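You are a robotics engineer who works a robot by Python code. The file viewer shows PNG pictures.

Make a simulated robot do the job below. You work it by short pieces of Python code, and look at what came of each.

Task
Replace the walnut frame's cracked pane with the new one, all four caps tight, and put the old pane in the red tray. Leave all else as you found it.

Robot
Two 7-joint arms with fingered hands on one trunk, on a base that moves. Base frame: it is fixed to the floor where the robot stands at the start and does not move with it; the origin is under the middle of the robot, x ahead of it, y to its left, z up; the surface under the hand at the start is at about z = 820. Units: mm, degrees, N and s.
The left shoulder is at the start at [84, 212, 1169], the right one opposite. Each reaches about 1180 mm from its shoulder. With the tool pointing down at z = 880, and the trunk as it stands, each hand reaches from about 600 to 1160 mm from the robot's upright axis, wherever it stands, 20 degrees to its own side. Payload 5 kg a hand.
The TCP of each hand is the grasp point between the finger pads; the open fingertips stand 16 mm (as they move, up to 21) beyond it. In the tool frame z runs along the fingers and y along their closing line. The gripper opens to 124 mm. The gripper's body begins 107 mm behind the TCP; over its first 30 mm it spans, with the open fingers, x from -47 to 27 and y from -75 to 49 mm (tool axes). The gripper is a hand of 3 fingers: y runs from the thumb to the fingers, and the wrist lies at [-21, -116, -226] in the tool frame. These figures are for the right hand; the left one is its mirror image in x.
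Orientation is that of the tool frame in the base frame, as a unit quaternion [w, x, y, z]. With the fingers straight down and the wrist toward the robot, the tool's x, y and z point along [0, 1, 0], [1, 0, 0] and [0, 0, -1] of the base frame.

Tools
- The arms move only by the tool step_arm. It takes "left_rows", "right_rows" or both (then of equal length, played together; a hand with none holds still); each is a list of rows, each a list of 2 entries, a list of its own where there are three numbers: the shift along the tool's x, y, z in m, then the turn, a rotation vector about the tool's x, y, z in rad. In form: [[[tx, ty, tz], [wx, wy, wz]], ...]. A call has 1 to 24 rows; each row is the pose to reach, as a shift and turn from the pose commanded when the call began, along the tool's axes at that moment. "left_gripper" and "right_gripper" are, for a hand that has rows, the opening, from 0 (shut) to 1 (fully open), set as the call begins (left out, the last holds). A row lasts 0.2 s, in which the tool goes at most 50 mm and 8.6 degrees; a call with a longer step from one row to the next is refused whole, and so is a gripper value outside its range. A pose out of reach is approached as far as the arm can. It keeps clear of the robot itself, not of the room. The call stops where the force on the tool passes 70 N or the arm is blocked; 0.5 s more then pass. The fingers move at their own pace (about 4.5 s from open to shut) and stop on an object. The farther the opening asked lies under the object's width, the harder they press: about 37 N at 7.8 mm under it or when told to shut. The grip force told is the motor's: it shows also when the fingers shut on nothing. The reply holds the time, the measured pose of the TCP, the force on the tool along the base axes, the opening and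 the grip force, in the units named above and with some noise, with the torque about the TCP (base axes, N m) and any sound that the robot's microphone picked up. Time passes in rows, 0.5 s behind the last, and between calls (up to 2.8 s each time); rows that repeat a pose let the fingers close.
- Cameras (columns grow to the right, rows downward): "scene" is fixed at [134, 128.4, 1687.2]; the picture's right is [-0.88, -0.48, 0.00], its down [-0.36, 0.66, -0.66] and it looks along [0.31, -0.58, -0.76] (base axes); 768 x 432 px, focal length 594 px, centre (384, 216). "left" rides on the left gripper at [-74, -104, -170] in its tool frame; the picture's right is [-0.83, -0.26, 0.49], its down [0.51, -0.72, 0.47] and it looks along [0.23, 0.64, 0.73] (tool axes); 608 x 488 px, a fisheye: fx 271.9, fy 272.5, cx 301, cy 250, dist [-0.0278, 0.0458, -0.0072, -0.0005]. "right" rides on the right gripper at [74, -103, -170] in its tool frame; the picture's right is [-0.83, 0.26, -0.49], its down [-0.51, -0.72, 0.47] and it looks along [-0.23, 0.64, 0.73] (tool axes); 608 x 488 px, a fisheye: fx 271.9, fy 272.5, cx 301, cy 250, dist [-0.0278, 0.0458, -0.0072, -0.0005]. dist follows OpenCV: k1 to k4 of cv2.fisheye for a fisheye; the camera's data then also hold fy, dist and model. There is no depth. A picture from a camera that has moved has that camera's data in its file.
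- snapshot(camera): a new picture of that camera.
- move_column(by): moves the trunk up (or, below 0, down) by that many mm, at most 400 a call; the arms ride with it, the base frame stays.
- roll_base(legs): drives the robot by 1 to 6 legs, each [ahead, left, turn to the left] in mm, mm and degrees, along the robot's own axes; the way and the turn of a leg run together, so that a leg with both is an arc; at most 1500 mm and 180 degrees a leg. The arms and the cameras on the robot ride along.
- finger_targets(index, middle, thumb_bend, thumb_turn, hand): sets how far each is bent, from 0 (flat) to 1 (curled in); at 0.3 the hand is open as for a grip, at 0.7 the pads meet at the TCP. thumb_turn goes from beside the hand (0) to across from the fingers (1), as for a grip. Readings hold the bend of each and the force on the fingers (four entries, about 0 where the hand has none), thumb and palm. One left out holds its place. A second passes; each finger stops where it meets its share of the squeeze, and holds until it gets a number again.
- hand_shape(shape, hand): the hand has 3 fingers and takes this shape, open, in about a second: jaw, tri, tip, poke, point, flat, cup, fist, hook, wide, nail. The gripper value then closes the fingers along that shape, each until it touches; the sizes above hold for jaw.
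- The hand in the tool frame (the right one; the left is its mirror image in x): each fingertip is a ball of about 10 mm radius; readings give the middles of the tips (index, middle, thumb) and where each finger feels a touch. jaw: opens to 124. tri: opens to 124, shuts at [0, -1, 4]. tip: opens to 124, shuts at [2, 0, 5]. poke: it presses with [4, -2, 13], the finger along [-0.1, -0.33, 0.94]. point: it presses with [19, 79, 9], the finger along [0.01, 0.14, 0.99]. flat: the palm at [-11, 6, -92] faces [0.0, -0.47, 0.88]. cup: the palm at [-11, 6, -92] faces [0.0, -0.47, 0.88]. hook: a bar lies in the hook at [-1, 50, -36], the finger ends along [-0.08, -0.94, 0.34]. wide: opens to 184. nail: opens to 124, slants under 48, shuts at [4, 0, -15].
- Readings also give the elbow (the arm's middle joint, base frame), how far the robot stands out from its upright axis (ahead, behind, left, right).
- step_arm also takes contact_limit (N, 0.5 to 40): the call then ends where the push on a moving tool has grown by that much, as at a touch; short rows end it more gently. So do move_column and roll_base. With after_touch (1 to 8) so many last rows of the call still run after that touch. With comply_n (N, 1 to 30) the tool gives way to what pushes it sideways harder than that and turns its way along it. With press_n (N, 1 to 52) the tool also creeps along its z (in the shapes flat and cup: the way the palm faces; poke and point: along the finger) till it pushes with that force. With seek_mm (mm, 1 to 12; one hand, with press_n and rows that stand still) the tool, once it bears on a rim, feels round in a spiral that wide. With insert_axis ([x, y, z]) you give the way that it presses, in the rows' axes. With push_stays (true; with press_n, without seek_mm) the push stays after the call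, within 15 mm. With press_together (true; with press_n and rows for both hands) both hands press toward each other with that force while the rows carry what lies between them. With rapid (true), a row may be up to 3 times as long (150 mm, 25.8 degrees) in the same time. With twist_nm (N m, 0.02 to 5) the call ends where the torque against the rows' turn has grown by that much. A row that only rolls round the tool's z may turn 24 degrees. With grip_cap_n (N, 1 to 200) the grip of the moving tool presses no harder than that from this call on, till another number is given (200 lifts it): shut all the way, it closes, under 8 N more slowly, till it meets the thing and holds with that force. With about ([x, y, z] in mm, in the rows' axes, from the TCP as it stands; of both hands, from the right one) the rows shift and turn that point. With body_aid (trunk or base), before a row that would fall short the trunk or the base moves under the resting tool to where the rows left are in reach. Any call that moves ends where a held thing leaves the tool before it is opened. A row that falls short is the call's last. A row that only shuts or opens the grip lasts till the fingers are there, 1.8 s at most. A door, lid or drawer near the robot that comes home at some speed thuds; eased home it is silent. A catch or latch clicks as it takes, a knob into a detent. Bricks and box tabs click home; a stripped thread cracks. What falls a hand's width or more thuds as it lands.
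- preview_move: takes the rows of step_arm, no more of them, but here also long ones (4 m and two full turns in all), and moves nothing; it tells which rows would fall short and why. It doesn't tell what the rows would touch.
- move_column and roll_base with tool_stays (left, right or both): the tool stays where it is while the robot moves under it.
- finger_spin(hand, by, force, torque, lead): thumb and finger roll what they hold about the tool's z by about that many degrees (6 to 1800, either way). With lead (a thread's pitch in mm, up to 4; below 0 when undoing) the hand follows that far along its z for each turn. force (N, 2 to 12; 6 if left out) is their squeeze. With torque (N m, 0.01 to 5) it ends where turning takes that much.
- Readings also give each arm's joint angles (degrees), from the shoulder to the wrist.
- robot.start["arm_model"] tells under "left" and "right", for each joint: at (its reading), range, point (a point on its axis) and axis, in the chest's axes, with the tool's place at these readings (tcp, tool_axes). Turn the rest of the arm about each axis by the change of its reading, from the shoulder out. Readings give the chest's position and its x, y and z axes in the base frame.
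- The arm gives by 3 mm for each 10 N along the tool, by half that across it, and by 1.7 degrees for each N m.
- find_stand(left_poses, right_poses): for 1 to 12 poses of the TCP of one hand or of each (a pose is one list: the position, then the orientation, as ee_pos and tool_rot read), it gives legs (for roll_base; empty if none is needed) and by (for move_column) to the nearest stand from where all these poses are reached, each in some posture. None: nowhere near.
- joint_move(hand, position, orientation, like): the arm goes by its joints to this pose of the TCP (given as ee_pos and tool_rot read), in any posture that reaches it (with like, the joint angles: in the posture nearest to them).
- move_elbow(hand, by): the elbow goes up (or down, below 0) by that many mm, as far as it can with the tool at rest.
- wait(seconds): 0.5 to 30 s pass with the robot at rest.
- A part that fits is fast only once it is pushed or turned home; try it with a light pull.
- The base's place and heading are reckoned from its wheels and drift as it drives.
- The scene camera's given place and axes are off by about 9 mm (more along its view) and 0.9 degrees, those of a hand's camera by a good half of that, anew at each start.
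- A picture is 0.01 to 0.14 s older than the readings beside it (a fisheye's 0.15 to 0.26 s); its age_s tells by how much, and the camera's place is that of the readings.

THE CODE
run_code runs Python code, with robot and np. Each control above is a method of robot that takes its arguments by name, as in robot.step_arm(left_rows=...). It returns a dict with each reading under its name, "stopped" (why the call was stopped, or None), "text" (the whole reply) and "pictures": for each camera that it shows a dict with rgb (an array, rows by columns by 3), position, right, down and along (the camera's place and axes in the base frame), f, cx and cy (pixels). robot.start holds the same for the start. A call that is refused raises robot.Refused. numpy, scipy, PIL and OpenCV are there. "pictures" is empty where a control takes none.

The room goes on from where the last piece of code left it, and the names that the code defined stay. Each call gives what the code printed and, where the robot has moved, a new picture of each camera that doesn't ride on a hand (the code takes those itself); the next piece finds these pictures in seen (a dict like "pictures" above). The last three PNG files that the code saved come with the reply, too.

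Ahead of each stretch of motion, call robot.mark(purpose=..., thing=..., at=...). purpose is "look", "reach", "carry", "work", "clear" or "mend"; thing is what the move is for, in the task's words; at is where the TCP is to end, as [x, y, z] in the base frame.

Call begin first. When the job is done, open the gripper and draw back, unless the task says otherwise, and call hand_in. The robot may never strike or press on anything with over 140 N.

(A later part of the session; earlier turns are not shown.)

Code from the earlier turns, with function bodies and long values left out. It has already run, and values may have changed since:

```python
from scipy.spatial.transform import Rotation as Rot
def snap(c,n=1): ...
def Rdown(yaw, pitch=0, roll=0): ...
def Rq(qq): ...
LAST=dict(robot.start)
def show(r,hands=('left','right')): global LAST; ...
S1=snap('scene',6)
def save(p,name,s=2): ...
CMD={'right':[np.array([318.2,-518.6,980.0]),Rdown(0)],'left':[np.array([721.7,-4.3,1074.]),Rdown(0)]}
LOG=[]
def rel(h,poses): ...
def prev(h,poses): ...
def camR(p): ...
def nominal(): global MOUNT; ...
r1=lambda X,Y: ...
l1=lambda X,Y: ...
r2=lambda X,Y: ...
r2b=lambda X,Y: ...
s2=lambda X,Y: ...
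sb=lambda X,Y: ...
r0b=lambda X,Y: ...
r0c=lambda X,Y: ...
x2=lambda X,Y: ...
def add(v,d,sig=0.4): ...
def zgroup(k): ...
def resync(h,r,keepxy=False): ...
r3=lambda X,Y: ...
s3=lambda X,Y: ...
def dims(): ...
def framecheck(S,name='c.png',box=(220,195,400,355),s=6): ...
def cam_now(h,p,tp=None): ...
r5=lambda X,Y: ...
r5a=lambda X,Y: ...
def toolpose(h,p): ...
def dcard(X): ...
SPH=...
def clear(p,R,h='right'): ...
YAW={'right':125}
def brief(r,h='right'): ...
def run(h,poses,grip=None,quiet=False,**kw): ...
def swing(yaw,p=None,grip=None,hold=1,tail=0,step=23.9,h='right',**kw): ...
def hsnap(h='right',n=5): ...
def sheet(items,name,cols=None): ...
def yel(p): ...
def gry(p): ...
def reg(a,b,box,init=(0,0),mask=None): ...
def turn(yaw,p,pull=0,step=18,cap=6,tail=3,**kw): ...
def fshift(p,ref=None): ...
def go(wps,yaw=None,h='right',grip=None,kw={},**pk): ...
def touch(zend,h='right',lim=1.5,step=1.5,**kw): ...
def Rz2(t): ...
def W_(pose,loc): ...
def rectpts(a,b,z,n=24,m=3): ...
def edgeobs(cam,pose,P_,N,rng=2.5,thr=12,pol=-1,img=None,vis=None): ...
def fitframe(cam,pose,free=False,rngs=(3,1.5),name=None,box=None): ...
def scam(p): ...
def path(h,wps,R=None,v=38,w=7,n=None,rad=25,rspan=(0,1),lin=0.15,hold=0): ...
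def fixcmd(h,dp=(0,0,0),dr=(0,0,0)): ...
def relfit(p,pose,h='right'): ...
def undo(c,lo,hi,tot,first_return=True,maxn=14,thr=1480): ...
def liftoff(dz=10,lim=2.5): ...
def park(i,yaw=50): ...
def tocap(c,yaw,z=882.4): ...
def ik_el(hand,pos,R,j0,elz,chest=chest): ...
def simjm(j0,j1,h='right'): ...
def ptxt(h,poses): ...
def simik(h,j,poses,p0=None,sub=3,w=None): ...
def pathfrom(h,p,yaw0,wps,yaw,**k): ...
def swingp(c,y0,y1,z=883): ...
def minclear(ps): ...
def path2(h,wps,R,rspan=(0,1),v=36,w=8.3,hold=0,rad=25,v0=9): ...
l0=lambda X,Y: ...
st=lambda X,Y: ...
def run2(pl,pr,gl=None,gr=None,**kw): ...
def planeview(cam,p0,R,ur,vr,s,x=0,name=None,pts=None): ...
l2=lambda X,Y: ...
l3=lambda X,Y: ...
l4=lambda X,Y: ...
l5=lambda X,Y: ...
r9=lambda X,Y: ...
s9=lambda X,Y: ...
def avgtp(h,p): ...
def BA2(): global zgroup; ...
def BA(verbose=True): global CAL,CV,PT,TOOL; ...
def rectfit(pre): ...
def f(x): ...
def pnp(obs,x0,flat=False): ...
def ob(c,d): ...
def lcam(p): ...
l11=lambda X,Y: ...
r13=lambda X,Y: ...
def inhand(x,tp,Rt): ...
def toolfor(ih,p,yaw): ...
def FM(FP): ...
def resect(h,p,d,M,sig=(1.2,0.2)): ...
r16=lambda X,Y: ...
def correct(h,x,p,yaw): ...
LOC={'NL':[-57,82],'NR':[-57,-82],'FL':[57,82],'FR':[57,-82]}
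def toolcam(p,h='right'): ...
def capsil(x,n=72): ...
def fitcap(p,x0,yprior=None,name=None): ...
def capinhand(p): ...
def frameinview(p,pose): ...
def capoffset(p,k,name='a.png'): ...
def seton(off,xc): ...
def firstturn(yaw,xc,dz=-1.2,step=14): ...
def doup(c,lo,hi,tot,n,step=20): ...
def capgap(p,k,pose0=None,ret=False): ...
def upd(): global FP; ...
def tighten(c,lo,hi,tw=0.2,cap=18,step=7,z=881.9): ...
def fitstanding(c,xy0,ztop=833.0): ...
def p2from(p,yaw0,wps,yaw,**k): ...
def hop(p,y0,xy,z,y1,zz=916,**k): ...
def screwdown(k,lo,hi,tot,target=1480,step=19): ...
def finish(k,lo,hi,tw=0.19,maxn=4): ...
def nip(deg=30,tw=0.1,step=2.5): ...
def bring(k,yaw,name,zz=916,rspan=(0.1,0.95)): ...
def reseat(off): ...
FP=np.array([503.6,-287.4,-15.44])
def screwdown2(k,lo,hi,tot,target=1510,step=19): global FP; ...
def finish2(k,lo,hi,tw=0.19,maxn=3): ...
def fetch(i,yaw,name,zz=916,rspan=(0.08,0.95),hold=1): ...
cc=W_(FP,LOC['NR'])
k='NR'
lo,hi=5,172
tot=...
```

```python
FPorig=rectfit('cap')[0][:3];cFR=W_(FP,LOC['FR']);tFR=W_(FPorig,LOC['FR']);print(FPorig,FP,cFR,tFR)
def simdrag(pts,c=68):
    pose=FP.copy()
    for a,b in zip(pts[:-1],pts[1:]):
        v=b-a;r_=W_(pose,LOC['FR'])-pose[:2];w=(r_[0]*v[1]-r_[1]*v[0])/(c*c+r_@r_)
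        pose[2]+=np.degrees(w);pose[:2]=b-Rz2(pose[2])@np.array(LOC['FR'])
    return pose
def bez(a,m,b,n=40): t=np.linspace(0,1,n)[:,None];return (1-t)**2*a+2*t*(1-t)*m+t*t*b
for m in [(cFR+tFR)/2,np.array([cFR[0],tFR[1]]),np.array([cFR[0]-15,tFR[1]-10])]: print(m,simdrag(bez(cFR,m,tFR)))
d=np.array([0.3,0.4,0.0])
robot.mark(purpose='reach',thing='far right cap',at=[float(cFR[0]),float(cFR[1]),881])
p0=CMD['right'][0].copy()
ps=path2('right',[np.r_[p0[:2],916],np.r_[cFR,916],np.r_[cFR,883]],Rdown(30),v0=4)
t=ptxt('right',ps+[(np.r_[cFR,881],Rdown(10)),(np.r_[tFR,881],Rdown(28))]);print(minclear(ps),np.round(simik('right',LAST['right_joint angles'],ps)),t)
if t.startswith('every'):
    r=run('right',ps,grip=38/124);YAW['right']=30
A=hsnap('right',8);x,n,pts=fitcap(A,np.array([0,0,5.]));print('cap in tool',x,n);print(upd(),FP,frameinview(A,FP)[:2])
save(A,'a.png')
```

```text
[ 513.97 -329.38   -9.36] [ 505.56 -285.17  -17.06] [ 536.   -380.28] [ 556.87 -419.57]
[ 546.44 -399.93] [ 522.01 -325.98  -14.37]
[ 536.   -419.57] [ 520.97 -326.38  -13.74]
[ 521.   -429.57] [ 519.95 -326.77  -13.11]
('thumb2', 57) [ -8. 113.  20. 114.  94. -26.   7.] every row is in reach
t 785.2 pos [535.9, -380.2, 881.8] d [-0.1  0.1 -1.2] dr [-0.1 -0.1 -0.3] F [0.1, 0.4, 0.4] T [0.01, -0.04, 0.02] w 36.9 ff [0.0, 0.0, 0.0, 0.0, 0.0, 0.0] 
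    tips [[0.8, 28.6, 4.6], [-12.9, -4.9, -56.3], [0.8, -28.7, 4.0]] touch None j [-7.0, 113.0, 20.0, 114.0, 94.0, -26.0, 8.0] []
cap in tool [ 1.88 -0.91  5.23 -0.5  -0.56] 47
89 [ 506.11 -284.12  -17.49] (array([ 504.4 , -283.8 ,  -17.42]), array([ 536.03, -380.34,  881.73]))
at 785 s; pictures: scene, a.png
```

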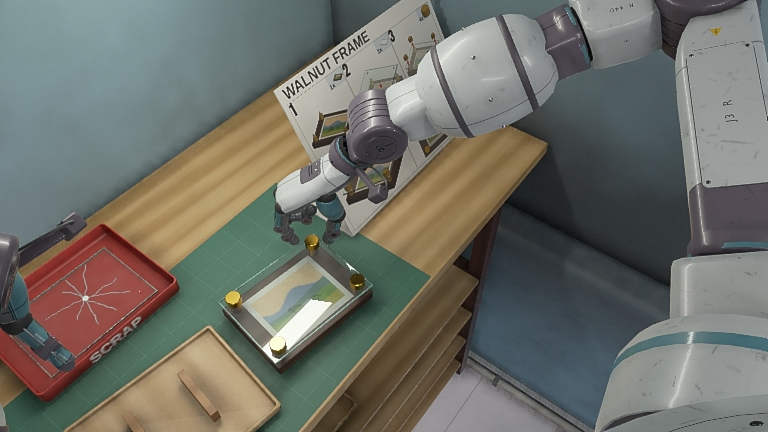

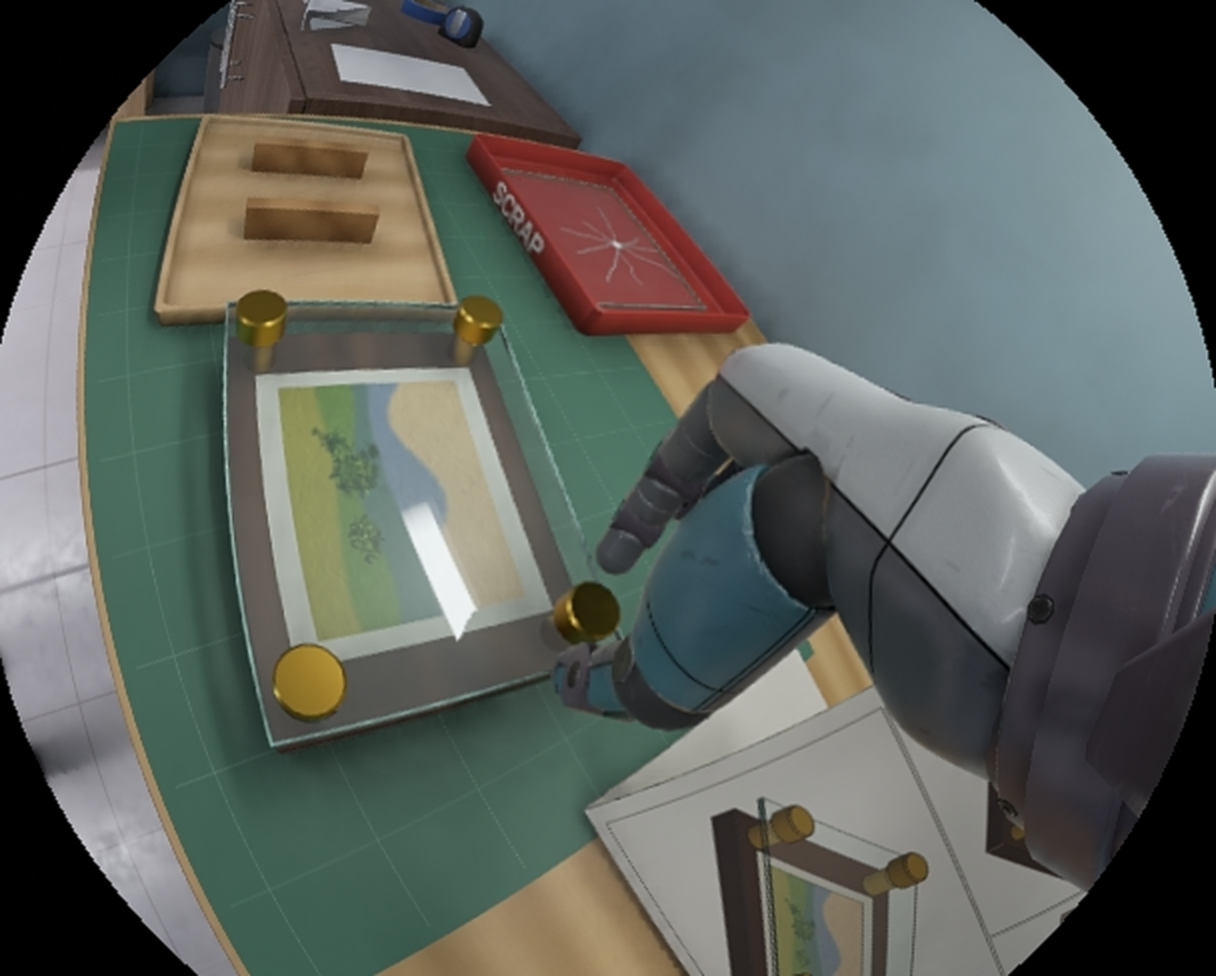

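```python
S=snap('scene',6);H=hsnap('right',5)
from PIL import Image
Image.fromarray(S['rgb']).resize((1536,864),Image.LANCZOS).save('s.png')
Image.fromarray(H['rgb']).resize((1216,976),Image.LANCZOS).save('h.png')
print(upd(),FP)
print(LOC, SPH)
Image.fromarray(S1['rgb']).resize((1536,864),Image.LANCZOS).save('s0.png')
```

```text
89 [ 506.1  -284.13  -17.5 ]
{'NL': [-57, 82], 'NR': [-57, -82], 'FL': [57, 82], 'FR': [57, -82]} {'wrist': (array([ -21., -116., -226.]), 58), 'j7': (array([ -21.  ,  -82.86, -182.11]), 42), 'flange': (array([ -21.  ,  -61.77, -154.18]), 38), 'hand1': (array([ -13.  ,  -40.67, -126.25]), 36), 'hand2': (array([  -6.,  -10., -110.]), 33), 'knuck': (array([ -4.,  25., -80.]), 33), 'fing': (array([ -4.,  40., -35.]), 28), 'tip': (array([ 0., 30.,  3.]), 13), 'thumb': (array([  3., -45., -80.]), 26), 'thumb2': (array([  2., -50., -35.]), 20), 'cam': (array([  74., -103., -175.]), 28)}
at 785 s; pictures: s.png, h.png, s0.png
```

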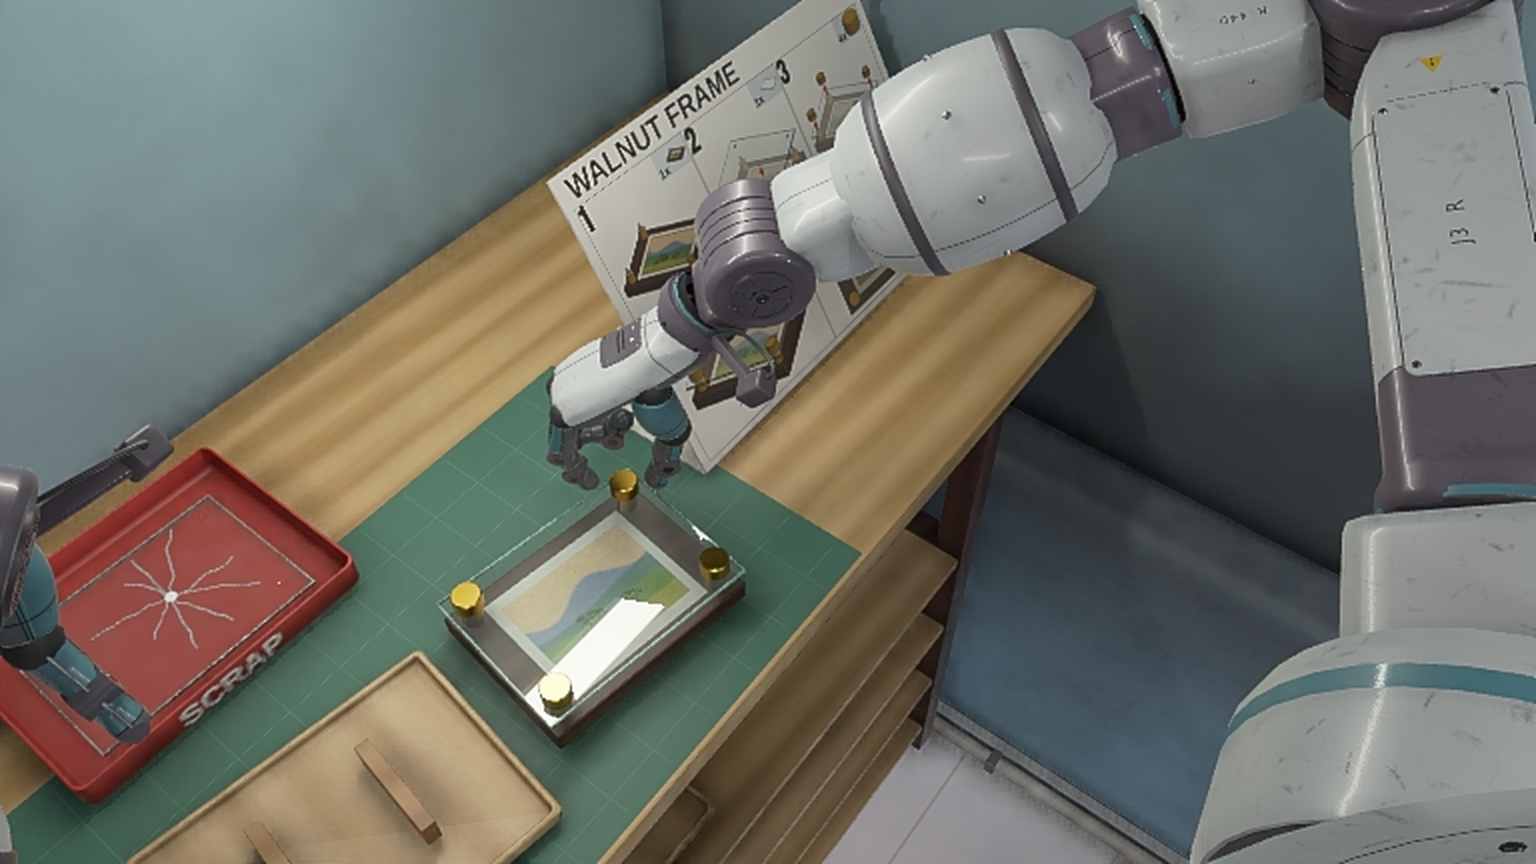

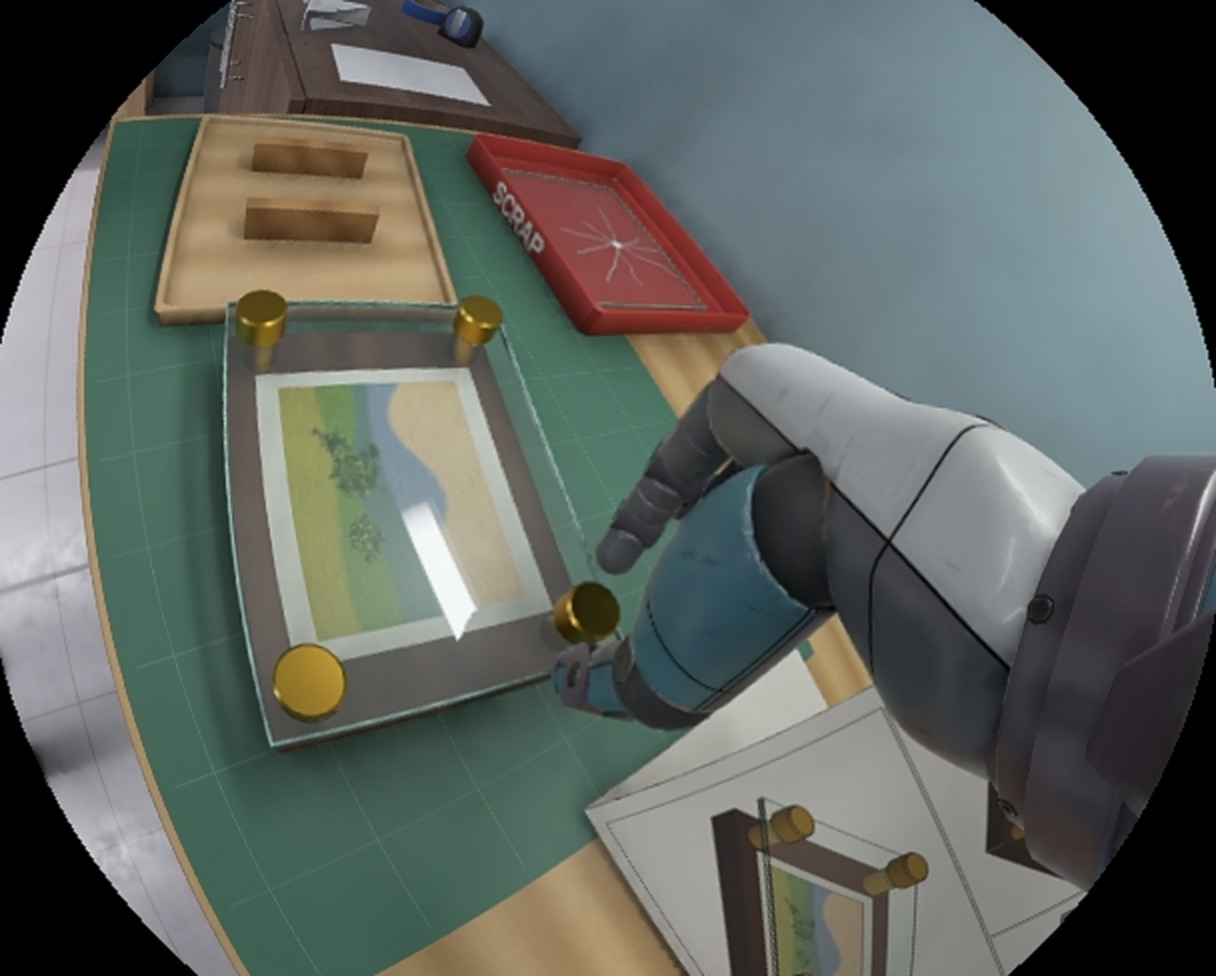

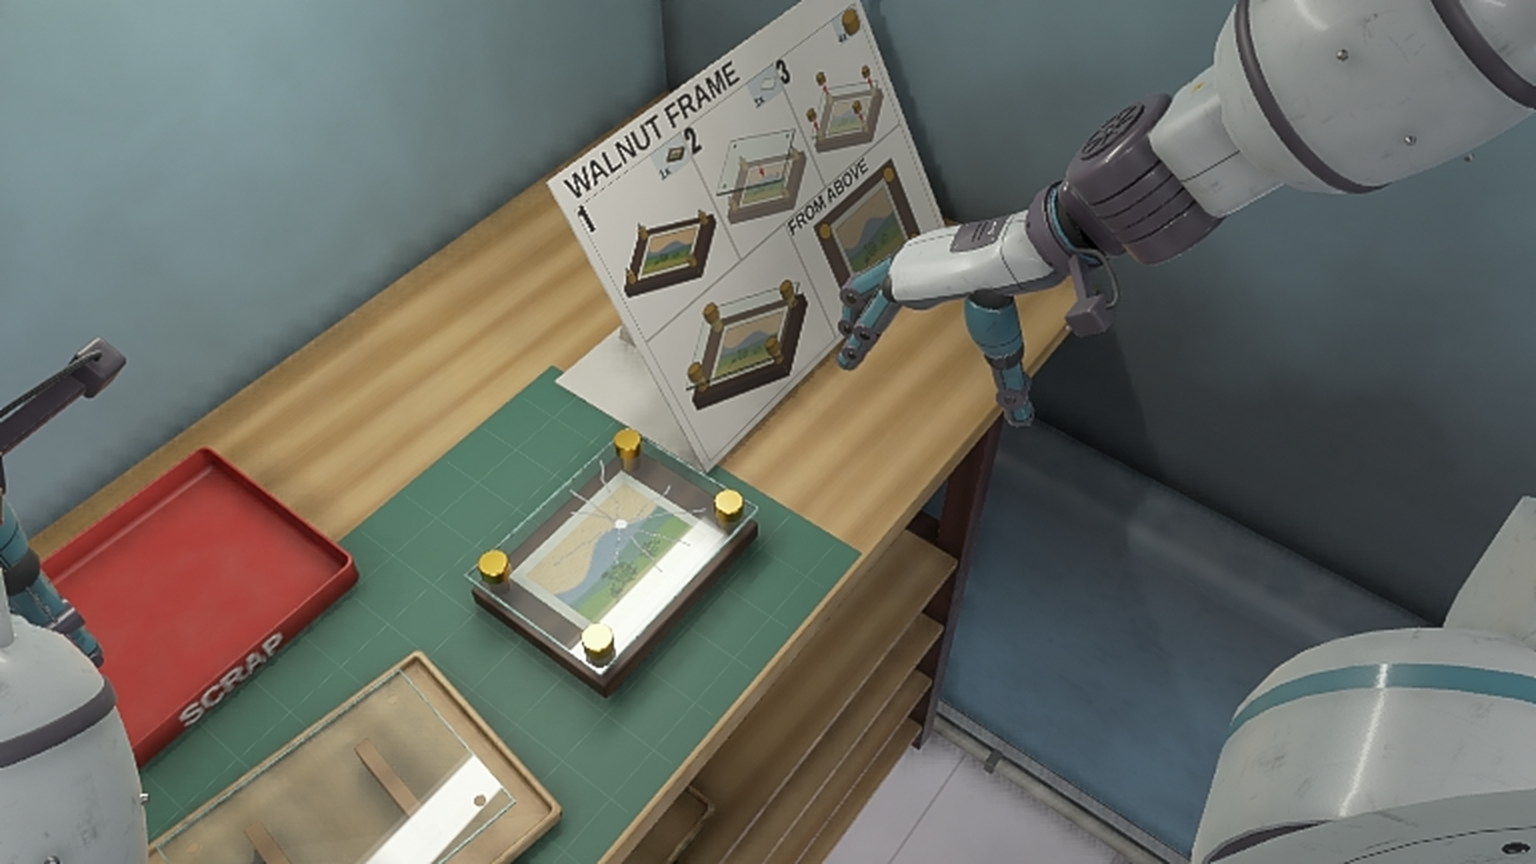

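```python
p0,R=CMD['right'];p=p0+R@np.array([1.2,-0.9,0.9])
robot.mark(purpose='reach',thing='far right cap',at=p.round(1).tolist())
r=run('right',[(p,R)]*5,grip=0.0,grip_cap_n=18)
H=hsnap('right',5);print(upd(),FP)
sheet([(H,(240,255,340,345),6,None)],'a.png')
```

```text
t 786.6 pos [535.2, -379.6, 881.2] d [ 0.6  0.1 -0.9] dr [-0.   0.  -0.3] F [-0.25, -0.36, 0.14] T [0.01, -0.02, -0.02] w 19.9 ff [16.4, 0.1, 0.0, 0.1, 17.0, 0.0] 
    tips [[2.7, 18.8, 5.5], [-13.5, -5.2, -62.0], [-0.2, -19.6, 2.5]] touch [[1.3, 12.7, 5.1], None, [0.0, -11.5, 2.4]] j [-7.0, 113.0, 19.0, 114.0, 93.0, -26.0, 8.0] []
89 [ 506.11 -284.13  -17.49]
at 787 s; pictures: scene, a.png
```

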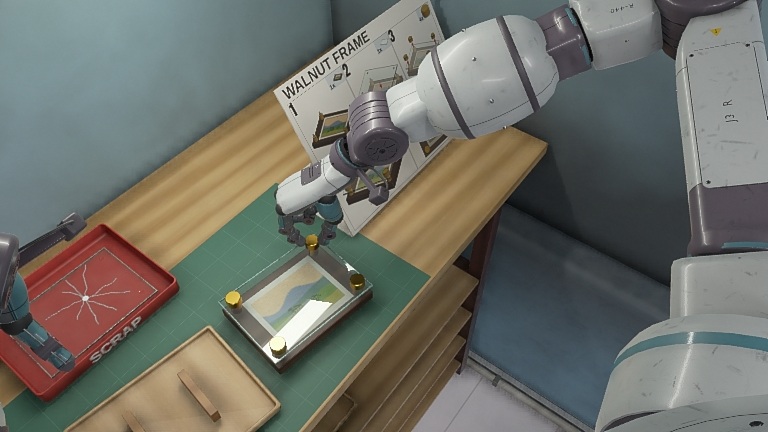

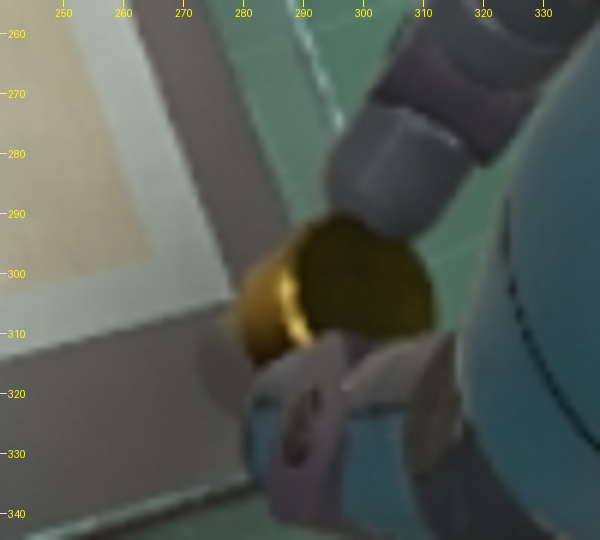

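```python
for h,p,R,d in LOG[-34:]:
    if h=='right' and d['right_finger forces'][0]>3:
        print(d['t'],d['right_ee_pos'],round(np.degrees(np.arctan2(R[1,1],R[0,1]))),'T',d['right_torque'],'F',d['right_contact_force'],'w',d['right_gripper_width'],d['right_finger forces'][0],d['right_fingertips'][0],d['right_fingertips'][2],d.get('right_touch'),d['stopped'])
for y in (30,20,10,5,0): print(y,clear(CMD['right'][0],Rdown(y)),clear(np.array([550,-419,882.]),Rdown(y)),clear(np.array([548,-412,882.]),Rdown(y)))
```

```text
678.9 [472.9, -191.9, 882.8] -2 T [0.0, 0.0, 0.04] F [-0.6, -3.8, -0.7] w 21.0 5.0 [2.1, 18.2, 4.8] [-0.5, -22.2, 3.1] [[1.9, 11.2, 4.7], None, [-0.3, -14.0, 5.1]] None
686.7 [473.5, -192.0, 881.4] -2 T [0.02, 0.0, 0.01] F [0.3, -2.2, -0.4] w 19.7 5.0 [2.5, 17.9, 5.3] [-1.1, -21.8, 4.3] [[1.9, 11.0, 5.0], None, [-0.7, -13.9, 3.7]] None
692.5 [471.6, -189.5, 881.7] 165 T [0.02, 0.0, -0.03] F [-2.1, 2.5, -0.7] w 19.2 18.3 [2.1, 19.7, 5.6] [-0.7, -19.7, 3.5] [[3.8, 12.7, 5.1], None, [0.6, -11.0, 5.3]] None
696.0 [472.8, -189.2, 883.5] -2 T [-0.07, 0.0, 0.17] F [0.7, 1.3, 1.7] w 15.8 17.6 [1.6, 18.1, 4.6] [-1.7, -19.9, 3.0] [[0.9, 10.8, 5.7], None, [-0.4, -13.4, 6.4]] stopped in row 12 (right hand): the torque grew by the amount asked; the commanded pose is now the measured one
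697.6 [473.7, -190.5, 888.7] 85 T [-0.03, 0.04, -0.01] F [1.3, -0.8, 12.5] w 14.6 23.2 [4.2, 9.9, 2.9] [3.3, -13.2, 0.3] [[1.3, 9.6, 13.9], None, [1.3, -13.9, 12.9]] None
702.7 [404.4, -514.3, 838.3] 60 T [0.0, 0.02, -0.01] F [0.1, 0.5, 0.1] w 20.5 4.9 [2.1, 19.9, 5.1] [-0.4, -21.0, 4.3] [[2.2, 13.5, 5.4], None, [-0.1, -11.8, 4.5]] None
706.7 [427.6, -348.5, 896.6] 172 T [0.0, 0.0, 0.02] F [0.2, 0.5, -0.8] w 22.4 5.8 [2.1, 19.9, 5.1] [0.2, -20.0, 2.4] [[1.9, 13.2, 5.4], None, [-0.2, -11.7, 3.3]] None
709.4 [426.2, -348.0, 884.6] 172 T [0.01, 0.03, 0.01] F [-0.5, 0.4, -2.3] w 22.8 6.1 [2.1, 19.9, 5.1] [-0.2, -19.4, 2.8] [[2.5, 13.0, 4.8], None, [-0.3, -11.4, 2.5]] stopped in row 11 (right hand): the force on the tool changed by as much as was asked; the commanded pose now lies on the row's line, as far along as the tool got
712.3 [425.5, -352.3, 884.1] 5 T [-0.02, 0.01, 0.04] F [0.8, -2.0, -0.8] w 21.0 6.5 [2.1, 19.9, 5.1] [0.3, -21.4, 3.5] [[2.0, 11.6, 4.8], None, [-0.4, -12.0, 4.1]] None
719.5 [426.9, -348.0, 883.2] 5 T [0.0, -0.05, -0.02] F [-3.3, -2.8, 0.8] w 18.5 4.4 [1.8, 19.4, 4.7] [-2.5, -21.9, 4.4] [[2.0, 10.9, 4.8], None, [-1.5, -12.7, 3.8]] None
726.7 [426.5, -346.6, 884.6] 5 T [0.01, 0.05, 0.0] F [-3.4, -1.3, 0.6] w 20.3 3.6 [1.9, 18.1, 5.2] [-0.4, -20.9, 4.0] [[2.6, 12.5, 5.6], None, [-0.8, -13.1, 3.3]] None
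734.3 [427.3, -347.6, 883.8] 5 T [0.0, 0.01, 0.02] F [-1.1, -2.4, 0.9] w 17.3 5.5 [1.9, 18.8, 4.2] [-1.1, -22.0, 4.2] [[1.8, 11.4, 6.5], None, [-1.6, -12.8, 4.1]] None
741.5 [427.7, -347.1, 881.4] 5 T [0.0, 0.02, -0.02] F [1.0, 0.2, 0.5] w 18.7 6.4 [1.9, 18.8, 6.0] [-0.4, -20.4, 4.1] [[2.0, 11.9, 4.1], None, [-1.5, -12.5, 3.8]] None
748.9 [426.7, -346.8, 881.4] 5 T [0.03, -0.01, 0.04] F [1.2, -0.2, -0.2] w 19.3 6.0 [2.1, 19.2, 5.8] [-0.9, -21.6, 3.6] [[1.4, 10.6, 5.5], None, [-1.5, -13.1, 3.2]] None
756.2 [427.3, -348.5, 882.5] 5 T [0.01, -0.04, 0.03] F [-0.1, -1.3, -0.5] w 25.8 4.1 [1.8, 19.7, 4.0] [-0.1, -20.9, 2.3] [[2.3, 11.6, 3.9], None, [-0.3, -12.7, 2.6]] None
763.6 [425.9, -348.5, 881.8] 5 T [0.0, 0.02, 0.04] F [-1.5, -1.9, 0.5] w 22.4 3.7 [2.4, 19.7, 5.0] [-1.3, -20.5, 3.9] [[2.0, 12.6, 4.8], None, [-0.1, -12.3, 4.2]] None
770.9 [426.1, -347.7, 882.3] 5 T [0.0, 0.0, 0.02] F [-2.2, 0.2, 0.4] w 22.8 4.2 [2.7, 20.1, 5.5] [-1.2, -21.7, 2.9] [[1.7, 11.7, 5.9], None, [0.0, -12.0, 3.8]] None
776.2 [428.0, -349.1, 884.7] 172 T [-0.01, -0.03, 0.03] F [-0.6, -1.4, 0.8] w 19.7 15.7 [2.2, 20.2, 5.0] [0.5, -18.7, 2.9] [[1.2, 14.5, 5.4], None, [-0.7, -10.1, 5.0]] None
783.1 [427.9, -345.9, 888.9] 5 T [0.0, -0.02, 0.16] F [-0.5, -1.0, 2.5] w 13.6 11.1 [4.3, 9.8, 3.2] [-4.5, -13.0, 0.5] [[-1.8, 7.2, 11.9], None, [-3.8, -15.0, 13.8]] stopped in row 23 (right hand): the torque grew by the amount asked; the commanded pose is now the measured one
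786.6 [535.2, -379.6, 881.2] 30 T [0.01, -0.02, -0.02] F [-0.4, 0.5, -0.6] w 19.9 16.4 [2.7, 18.8, 5.5] [-0.2, -19.6, 2.5] [[1.3, 12.7, 5.1], None, [0.0, -11.5, 2.4]] None
30 ('thumb2', 58) ('thumb2', 24) ('thumb2', 29)
20 ('knuck', 60) ('knuck', 20) ('knuck', 27)
10 ('knuck', 56) ('knuck', 16) ('knuck', 23)
5 ('knuck', 53) ('knuck', 14) ('knuck', 21)
0 ('knuck', 51) ('knuck', 11) ('knuck', 18)
at 787 s; pictures: none, as the robot has not moved
```

```python
robot.mark(purpose='work',thing='far right cap',at=CMD['right'][0].round(1).tolist())
r=nip(deg=20,tw=0.14,step=2.5)
print(CMD['right'],YAW)
```

```text
t 788.5 pos [534.3, -379.1, 880.7] d [-0.3  0.6 -1.4] dr [-0.   0.   7.1] F [-1.2, 0.8, -1.4] T [0.0, -0.01, 0.14] w 18.0 ff [18.0, 0.0, 0.1, 0.0, 18.3, 0.0] 
    tips [[2.5, 18.2, 4.3], [-12.7, -3.3, -71.0], [-3.1, -20.2, 4.0]] touch [[0.9, 12.3, 5.2], None, [-1.3, -12.5, 3.5]] j [-6.0, 114.0, 18.0, 118.0, 72.0, -29.0, 39.0] ['stopped in row 6 (right hand): the torque grew by the amount asked; the commanded pose is now the measured one']
turned 12.933615024288684 [ 506.12 -284.14  -17.49] 89
[array([ 534.13, -378.6 ,  881.21]), array([[-0.29,  0.96,  0.  ],
       [ 0.96,  0.29,  0.  ],
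       [ 0.  ,  0.  , -1.  ]])] {'right': np.float64(17.066384975711316), 'left': -8}
at 788 s; pictures: scene, a.png
```

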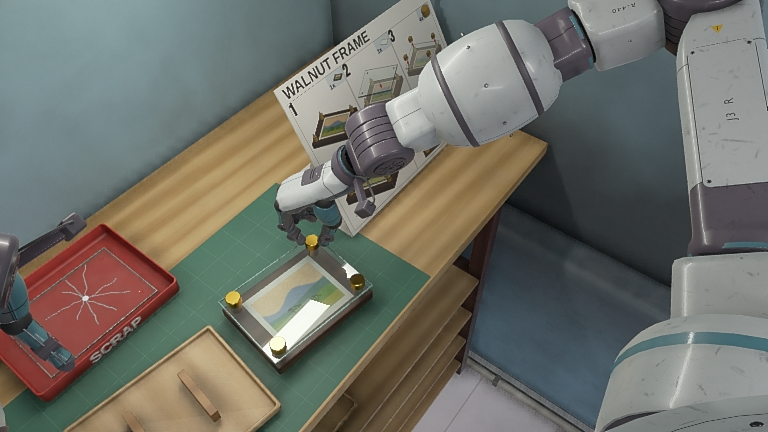

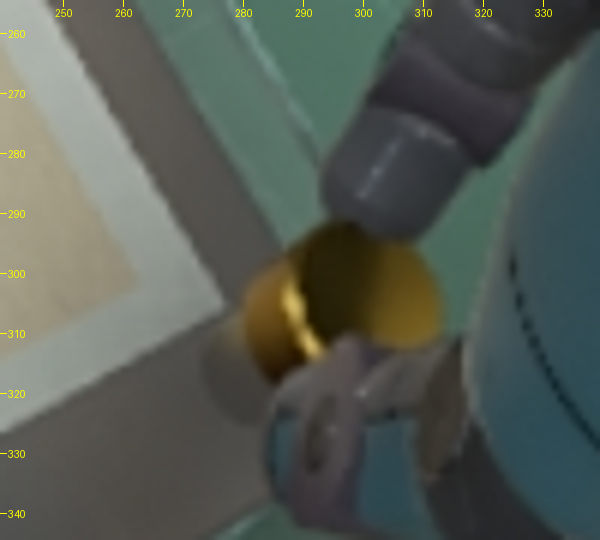

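```python
a=W_(FP,LOC['FR']);print(a,CMD['right'][0])
for b in [(550,-419),(551,-417),(553,-416),(552,-418)]:
    b=np.array(b,float)
    for m in [(a+b)/2,np.array([b[0],a[1]-8])]:
        q=simdrag(bez(a,m,b))
        cs=[Rz2(-FPorig[2])@(W_(q,c)-FPorig[:2]) for c in [(70,-95),(-70,-95)]]
        print(b,m.round(),q.round(1),np.round(cs,1).tolist())
```

```text
[ 535.84 -379.48] [ 534.13 -378.6   881.21]
[ 550. -419.] [ 543. -399.] [ 519.3 -324.   -16.9] [[61.3, -97.1], [-77.5, -78.8]]
[ 550. -419.] [ 550. -387.] [ 519.9 -323.8  -17.2] [[61.2, -97.2], [-77.5, -78.0]]
[ 551. -417.] [ 543. -398.] [ 519.4 -322.3  -16.4] [[62.1, -94.9], [-76.8, -77.9]]
[ 551. -417.] [ 551. -387.] [ 520.  -322.1  -16.7] [[62.0, -95.0], [-76.8, -77.1]]
[ 553. -416.] [ 544. -398.] [ 520.1 -321.7  -15.6] [[64.1, -93.4], [-75.1, -78.3]]
[ 553. -416.] [ 553. -387.] [ 520.8 -321.5  -16. ] [[64.0, -93.5], [-75.0, -77.4]]
[ 552. -418.] [ 544. -399.] [ 520.  -323.4  -16.1] [[63.3, -95.7], [-75.7, -79.2]]
[ 552. -418.] [ 552. -387.] [ 520.7 -323.2  -16.5] [[63.2, -95.8], [-75.7, -78.3]]
at 788 s; pictures: none, as the robot has not moved
```

```python
p0=CMD['right'][0].copy();p1=p0+np.array([16.5,-38,0.3])
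ps=path('right',[p1],Rdown(24),n=9)
print(ptxt('right',ps),[clear(*x) for x in ps[-2:]])
robot.mark(purpose='work',thing='walnut frame',at=p1.round(1).tolist())
r=run('right',ps,contact_limit=16);YAW['right']=24
H=hsnap('right',5);print(upd(),FP,FPorig)
sheet([(H,(240,255,340,345),6,None)],'a.png')
```

```text
every row is in reach [('knuck', 26), ('knuck', 24)]
t 790.4 pos [548.2, -411.0, 881.2] d [-2.4  5.6 -0.3] dr [ 0.  -0.2 -1.4] F [-0.1, -0.3, 0.4] T [0.0, 0.01, -0.02] w 5.9 ff [0.0, 0.0, 0.0, 0.0, 0.0, 0.0] 
    tips [[3.1, 13.0, 5.0], [-13.1, -5.1, -56.7], [0.3, -12.2, 3.2]] touch None j [-6.0, 114.0, 17.0, 112.0, 88.0, -26.0, 17.0] ['stopped in row 7 (right hand): the held thing left the tool; the commanded pose is now the measured one']
88 [ 506.35 -283.42  -17.08] [ 513.97 -329.38   -9.36]
at 790 s; pictures: scene, a.png
```

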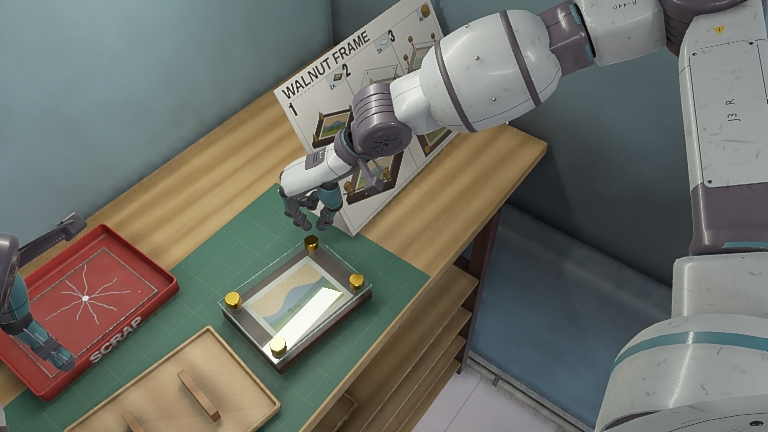

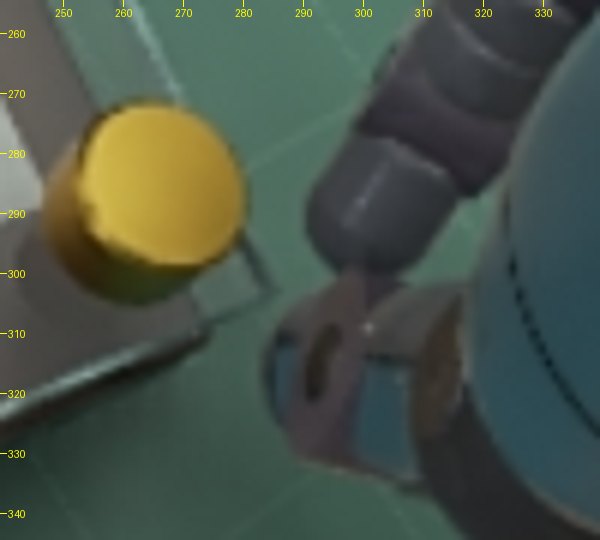

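```python
for h,p,R,d in LOG[:40]:
    if h=='right':
        print(d['t'],d['right_ee_pos'],round(np.degrees(np.arctan2(R[1,1],R[0,1]))),'T',d['right_torque'][2],'F',d['right_contact_force'],'w',d['right_gripper_width'],d['right_finger forces'][0],d['right_shape'],(d['stopped'] or '')[:70])
print(toolpose('right',H))
for y in range(-90,181,15): print(y,clear(np.array([550,-416,882.]),Rdown(y)),clear(np.r_[W_(FPorig,LOC['NL']),882.],Rdown(y)),clear(np.r_[W_(FPorig,LOC['NR']),882.],Rdown(y)))
print({k:(W_(FP,LOC[k]).round(1),W_(FPorig,LOC[k]).round(1)) for k in LOC})
```

```text
5.0 [450.7, -400.1, 935.3] 35 T 0.01 F [-0.3, -1.4, -0.5] w 46.0 0.0 tip 
9.0 [444.7, -398.5, 881.3] 35 T 0.0 F [-0.3, -0.3, 1.6] w 47.1 2.0 tip stopped in row 14 (right hand): the force on the tool changed by as mu
10.5 [445.6, -400.8, 882.0] 35 T 0.01 F [2.8, 1.8, 4.4] w 15.2 8.0 tip 
18.9 [443.7, -401.4, 882.3] 6 T -0.03 F [0.4, 0.5, -0.7] w 32.8 0.0 tip 
21.8 [443.4, -401.6, 882.7] 125 T -0.05 F [-2.5, -0.2, -0.4] w 19.3 7.8 tip 
24.3 [444.0, -401.2, 882.6] 6 T 0.0 F [0.3, 0.1, -0.2] w 32.7 0.1 tip 
27.2 [442.7, -400.5, 882.6] 125 T -0.05 F [-3.7, -2.5, 1.5] w 17.2 7.9 tip 
30.9 [443.1, -400.9, 882.2] 6 T 0.01 F [0.0, 0.4, 0.8] w 32.5 0.0 tip 
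33.6 [443.4, -403.4, 883.1] 125 T -0.05 F [-1.3, -2.1, 0.0] w 17.1 6.7 tip 
36.3 [443.9, -401.4, 882.2] 6 T 0.01 F [1.2, -0.3, 0.3] w 30.5 0.0 tip 
48.0 [445.1, -403.0, 881.1] -18 T 0.03 F [0.0, 0.0, 0.0] w 31.0 0.0 tip 
51.4 [445.4, -403.6, 883.2] 125 T -0.02 F [-0.4, -0.2, -3.4] w 19.6 4.4 tip 
54.3 [444.6, -402.2, 883.4] -18 T 0.03 F [0.3, -0.1, 0.6] w 30.3 0.0 tip 
58.0 [446.0, -403.4, 883.6] 125 T 0.04 F [-2.0, -2.5, -2.2] w 21.4 4.6 tip 
60.9 [443.7, -402.4, 881.9] -18 T 0.0 F [-0.5, -0.2, 0.3] w 32.2 0.0 tip 
64.3 [445.5, -403.1, 883.9] 125 T -0.05 F [-0.3, -0.7, -3.0] w 21.8 4.2 tip 
67.2 [444.4, -401.8, 882.1] -18 T 0.05 F [1.2, 0.1, 0.6] w 32.8 0.0 tip 
70.8 [445.1, -402.1, 884.7] 125 T -0.05 F [-0.4, 0.0, -4.3] w 20.8 4.6 tip 
73.8 [443.3, -403.3, 883.7] -18 T 0.01 F [-0.6, -0.1, -0.3] w 31.5 0.0 tip 
77.4 [445.3, -402.1, 884.2] 125 T 0.03 F [1.3, 0.7, -3.6] w 18.2 6.0 tip 
81.8 [445.8, -401.6, 883.1] -18 T 0.0 F [0.0, -0.3, 0.7] w 33.9 0.0 tip 
85.2 [445.2, -402.7, 884.6] 125 T -0.02 F [-1.1, -1.4, -4.4] w 19.2 3.9 tip 
88.1 [444.1, -401.9, 882.1] -18 T -0.01 F [-0.1, -0.5, -0.7] w 30.3 0.1 tip 
92.1 [445.0, -402.4, 886.2] 125 T 0.0 F [-0.5, 0.8, -1.6] w 20.4 5.0 tip 
95.3 [401.1, -511.0, 841.6] 70 T 0.01 F [0.2, 1.1, -0.2] w 17.6 5.2 tip 
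97.0 [400.2, -512.3, 837.5] 70 T -0.02 F [0.6, -0.4, -0.4] w 18.8 3.0 tip stopped in row 6 (right hand): the force on the tool changed by as muc
102.3 [471.0, -240.8, 882.1] -18 T 0.0 F [-0.3, -0.4, -0.6] w 36.6 0.1 tip 
105.4 [470.5, -240.8, 882.2] 120 T -0.03 F [-2.0, 0.6, -0.9] w 18.0 8.8 tip 
107.4 [452.4, -204.5, 881.5] 120 T -0.03 F [3.6, -5.1, 2.1] w 17.5 9.3 tip 
111.7 [456.1, -206.7, 881.6] -5 T -0.01 F [-0.4, 0.2, -0.4] w 32.5 0.0 tip 
114.6 [456.1, -206.1, 883.0] 150 T 0.01 F [0.6, 2.8, -0.4] w 21.3 5.3 tip 
119.1 [456.0, -206.4, 881.3] -5 T -0.02 F [-0.2, -0.7, 0.9] w 33.0 0.0 tip 
122.2 [457.7, -205.0, 882.5] 150 T -0.01 F [-1.2, 2.4, -0.2] w 19.1 5.8 tip 
126.5 [456.5, -205.8, 882.9] -5 T -0.01 F [0.2, -0.5, 0.3] w 33.6 0.0 tip 
129.6 [455.9, -206.5, 883.5] 150 T -0.03 F [-1.3, 3.7, -0.7] w 20.0 6.9 tip 
133.7 [455.5, -204.4, 881.9] -5 T 0.01 F [-0.8, 0.1, -0.4] w 34.6 0.0 tip 
136.9 [456.5, -205.3, 884.0] 150 T -0.01 F [-0.6, 0.9, 0.0] w 22.4 4.2 tip 
141.4 [455.2, -205.1, 882.4] -5 T -0.02 F [-1.1, -0.6, -0.1] w 33.0 0.0 tip 
144.6 [456.0, -207.4, 883.5] 150 T -0.02 F [2.2, -1.8, 0.1] w 21.9 2.9 tip 
148.8 [454.6, -206.1, 883.4] -5 T -0.02 F [0.4, 0.1, 0.0] w 35.5 0.0 tip 
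(array([ 547.22, -411.27,  881.77]), array([[-0.38,  0.92,  0.  ],
       [ 0.92,  0.38,  0.  ],
       [-0.  ,  0.  , -1.  ]]), array([ 548.2, -411. ,  881.2]), array([[-0.38,  0.92,  0.  ],
       [ 0.92,  0.38,  0.  ],
       [-0.  ,  0.  , -1.  ]]))
-90 ('fing', -19) ('fing', 166) ('tip', 65)
-75 ('fing', -19) ('fing', 164) ('tip', 59)
-60 ('fing', -11) ('fing', 164) ('fing', 54)
-45 ('fing', -1) ('fing', 168) ('fing', 48)
-30 ('knuck', 3) ('fing', 174) ('fing', 46)
-15 ('knuck', 8) ('fing', 183) ('fing', 47)
0 ('knuck', 14) ('fing', 192) ('fing', 52)
15 ('knuck', 21) ('fing', 203) ('fing', 60)
30 ('thumb2', 26) ('thumb2', 203) ('fing', 69)
45 ('thumb2', 15) ('thumb2', 191) ('fing', 79)
60 ('thumb2', 5) ('wrist', 176) ('fing', 88)
75 ('thumb2', -6) ('wrist', 151) ('thumb2', 86)
90 ('thumb2', -17) ('wrist', 131) ('thumb2', 75)
105 ('thumb2', -12) ('wrist', 120) ('thumb2', 64)
120 ('wrist', -28) ('wrist', 120) ('thumb2', 54)
135 ('wrist', -34) ('wrist', 131) ('wrist', 47)
150 ('wrist', -22) ('cam', 123) ('wrist', 42)
165 ('cam', -25) ('cam', 125) ('thumb2', 48)
180 ('cam', -9) ('cam', 141) ('cam', 45)
{'NL': (array([ 475.9, -188.3]), array([ 471.1, -239.2])), 'NR': (array([ 427.8, -345.1]), array([ 444.4, -401. ])), 'FL': (array([ 584.9, -221.8]), array([ 583.5, -257.8])), 'FR': (array([ 536.8, -378.5]), array([ 556.9, -419.6]))}
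at 790 s; pictures: none, as the robot has not moved
```

```python
a_,Ra_,b_,Rb_=toolpose('right',H)
CMD['right']=[(a_+b_)/2,Rot.from_matrix([Ra_,Rb_]).mean().as_matrix()]
YAW['right']=np.degrees(np.arctan2(Ra_[1,1],Ra_[0,1]));print(CMD['right'],YAW)
def simdrag2(k,b,c=68):
    pose=FP.copy();a=W_(pose,LOC[k]);pts=np.linspace(a,np.array(b,float),40)
    for a,b in zip(pts[:-1],pts[1:]):
        v=b-a;r_=W_(pose,LOC[k])-pose[:2];w=(r_[0]*v[1]-r_[1]*v[0])/(c*c+r_@r_)
        pose[2]+=np.degrees(w);pose[:2]=b-Rz2(pose[2])@np.array(LOC[k])
    return pose
for b in [(471,-239),(472,-234),(474,-234)]: print(b,simdrag2('NL',b))
nl=W_(FP,LOC['NL'])+[-1.5,0]
p0=CMD['right'][0]
ps=path2('right',[p0+[-2,3,42],np.r_[nl,925],np.r_[nl,900]],Rdown(86),rspan=(0.2,0.88))
print(len(ps),ptxt('right',ps));print([(x[0].round().tolist(),clear(*x)) for x in ps])
```

```text
[array([ 547.71, -411.13,  881.48]), array([[-0.38,  0.92,  0.  ],
       [ 0.92,  0.38,  0.  ],
       [-0.  ,  0.  , -1.  ]])] {'right': np.float64(22.62870464549012), 'left': -8}
(471, -239) [ 516.26 -328.02   -7.85]
(472, -234) [ 515.31 -323.98   -9.1 ]
(474, -234) [ 515.98 -324.61   -9.94]
13 every row is in reach
[([547.0, -410.0, 896.0], ('knuck', 32)), ([544.0, -401.0, 919.0], ('knuck', 46)), ([535.0, -374.0, 924.0], ('knuck', 77)), ([527.0, -350.0, 924.0], ('thumb2', 96)), ([519.0, -327.0, 924.0], ('thumb2', 112)), ([512.0, -303.0, 924.0], ('thumb2', 128)), ([504.0, -279.0, 924.0], ('thumb2', 145)), ([496.0, -256.0, 925.0], ('wrist', 156)), ([489.0, -232.0, 925.0], ('wrist', 161)), ([481.0, -208.0, 925.0], ('wrist', 170)), ([475.0, -191.0, 919.0], ('wrist', 181)), ([474.0, -188.0, 906.0], ('wrist', 178)), ([474.0, -188.0, 900.0], ('wrist', 176))]
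at 790 s; pictures: scene
```

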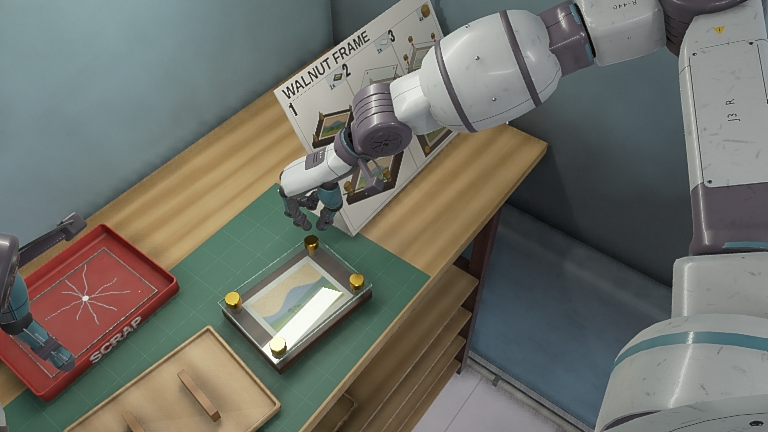

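```python
robot.mark(purpose='mend',thing='walnut frame',at=ps[-1][0].round(1).tolist())
r=run('right',ps,grip=0.3);YAW['right']=86
H=hsnap('right',6)
x,n,uv=fitcap(H,np.array([1,0,23.]));print(x,n,toolpose('right',H)[0])
sheet([(H,(240,255,350,355),6,uv)],'a.png')
```

```text
t 794.1 pos [475.0, -188.8, 901.5] d [ 0.6 -0.5  1.5] dr [-0.  -0.1 -0. ] F [-1.1, -0.2, -0.4] T [-0.03, 0.03, -0.01] w 34.8 ff [0.0, 0.0, 0.0, 0.0, 0.0, 0.0] 
    tips [[1.3, 27.8, 5.2], [-13.3, -5.4, -56.8], [-0.1, -28.9, 2.7]] touch None j [-28.0, 123.0, 47.0, 115.0, 130.0, -41.0, -55.0] []
[-0.54 -0.42 22.79 -0.04 -1.42] 48 [ 472.61 -187.73  899.92]
at 794 s; pictures: scene, a.png
```

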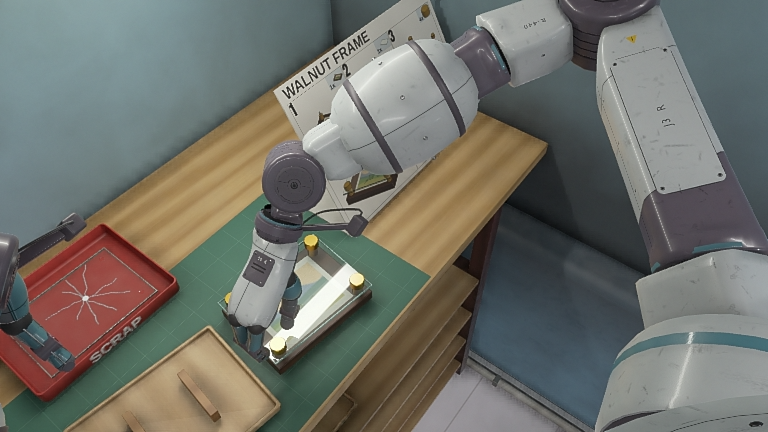

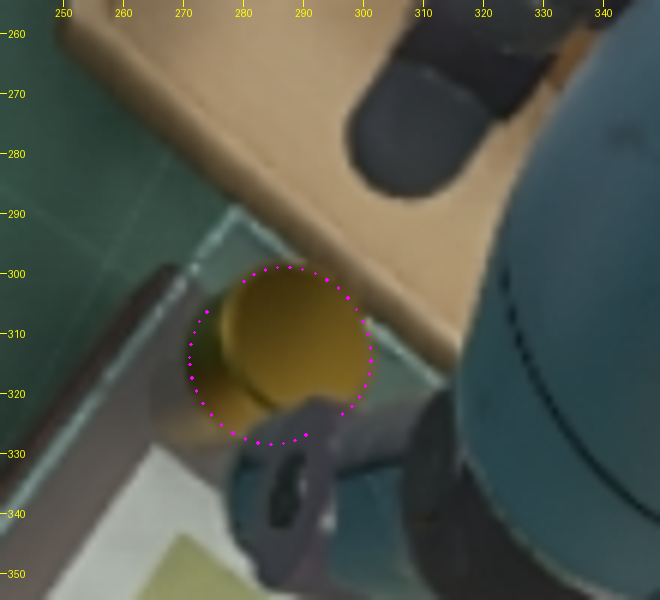

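```python
p0,R=CMD['right'];p=p0+R@np.array([-1.3,0,18.9])
robot.mark(purpose='reach',thing='walnut frame',at=p.round(1).tolist())
r=run('right',path('right',[p],R,n=4))
H=hsnap('right',6)
x,n,uv=fitcap(H,np.array([1,0,4.]));print(x,n,toolpose('right',H)[0])
d=np.clip(np.array([x[0]-0.9,x[1]+0.4,0]),-2,2)
if abs(x[0]-0.9)<2.5:
    p=CMD['right'][0]+R@(0.8*d)
    r=run('right',[(p,R)]*5,grip=0.0,grip_cap_n=15)
H=hsnap('right',6)
x,n,uv=fitcap(H,np.array([1,0,4.]));print(x,n,toolpose('right',H)[0],upd(),FP)
sheet([(H,(240,255,350,355),6,uv)],'a.png')
```

```text
t 795.2 pos [476.2, -188.6, 880.7] d [ 0.5 -0.2 -0.4] dr [-0.  -0.1 -0. ] F [0.9, 0.2, 0.1] T [-0.03, 0.0, -0.02] w 34.8 ff [0.0, 0.0, 0.0, 0.0, 0.0, 0.0] 
    tips [[1.3, 27.8, 5.2], [-13.3, -5.4, -56.8], [-0.1, -28.9, 2.7]] touch None j [-30.0, 123.0, 46.0, 115.0, 129.0, -40.0, -56.0] []
[ 0.54 -0.42  4.06 -0.49 -0.45] 47 [ 473.85 -189.36  881.52]
t 797.3 pos [476.4, -188.4, 880.5] d [ 0.4  0.  -0.6] dr [-0.  -0.1 -0.1] F [-0.94, 2.36, 0.24] T [0.01, 0.01, -0.04] w 20.0 ff [15.8, 0.0, 0.0, 0.0, 13.5, 0.0] 
    tips [[2.2, 19.0, 5.0], [-12.8, -4.9, -69.9], [1.9, -21.2, 2.5]] touch [[1.8, 12.4, 4.2], None, [1.5, -12.9, 2.3]] j [-30.0, 123.0, 46.0, 115.0, 129.0, -39.0, -56.0] []
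[-0.18 -0.58  3.97  0.29 -0.35] 46 [ 474.   -189.16  881.39] 47 [ 505.87 -283.48  -17.06]
at 797 s; pictures: scene, a.png
```

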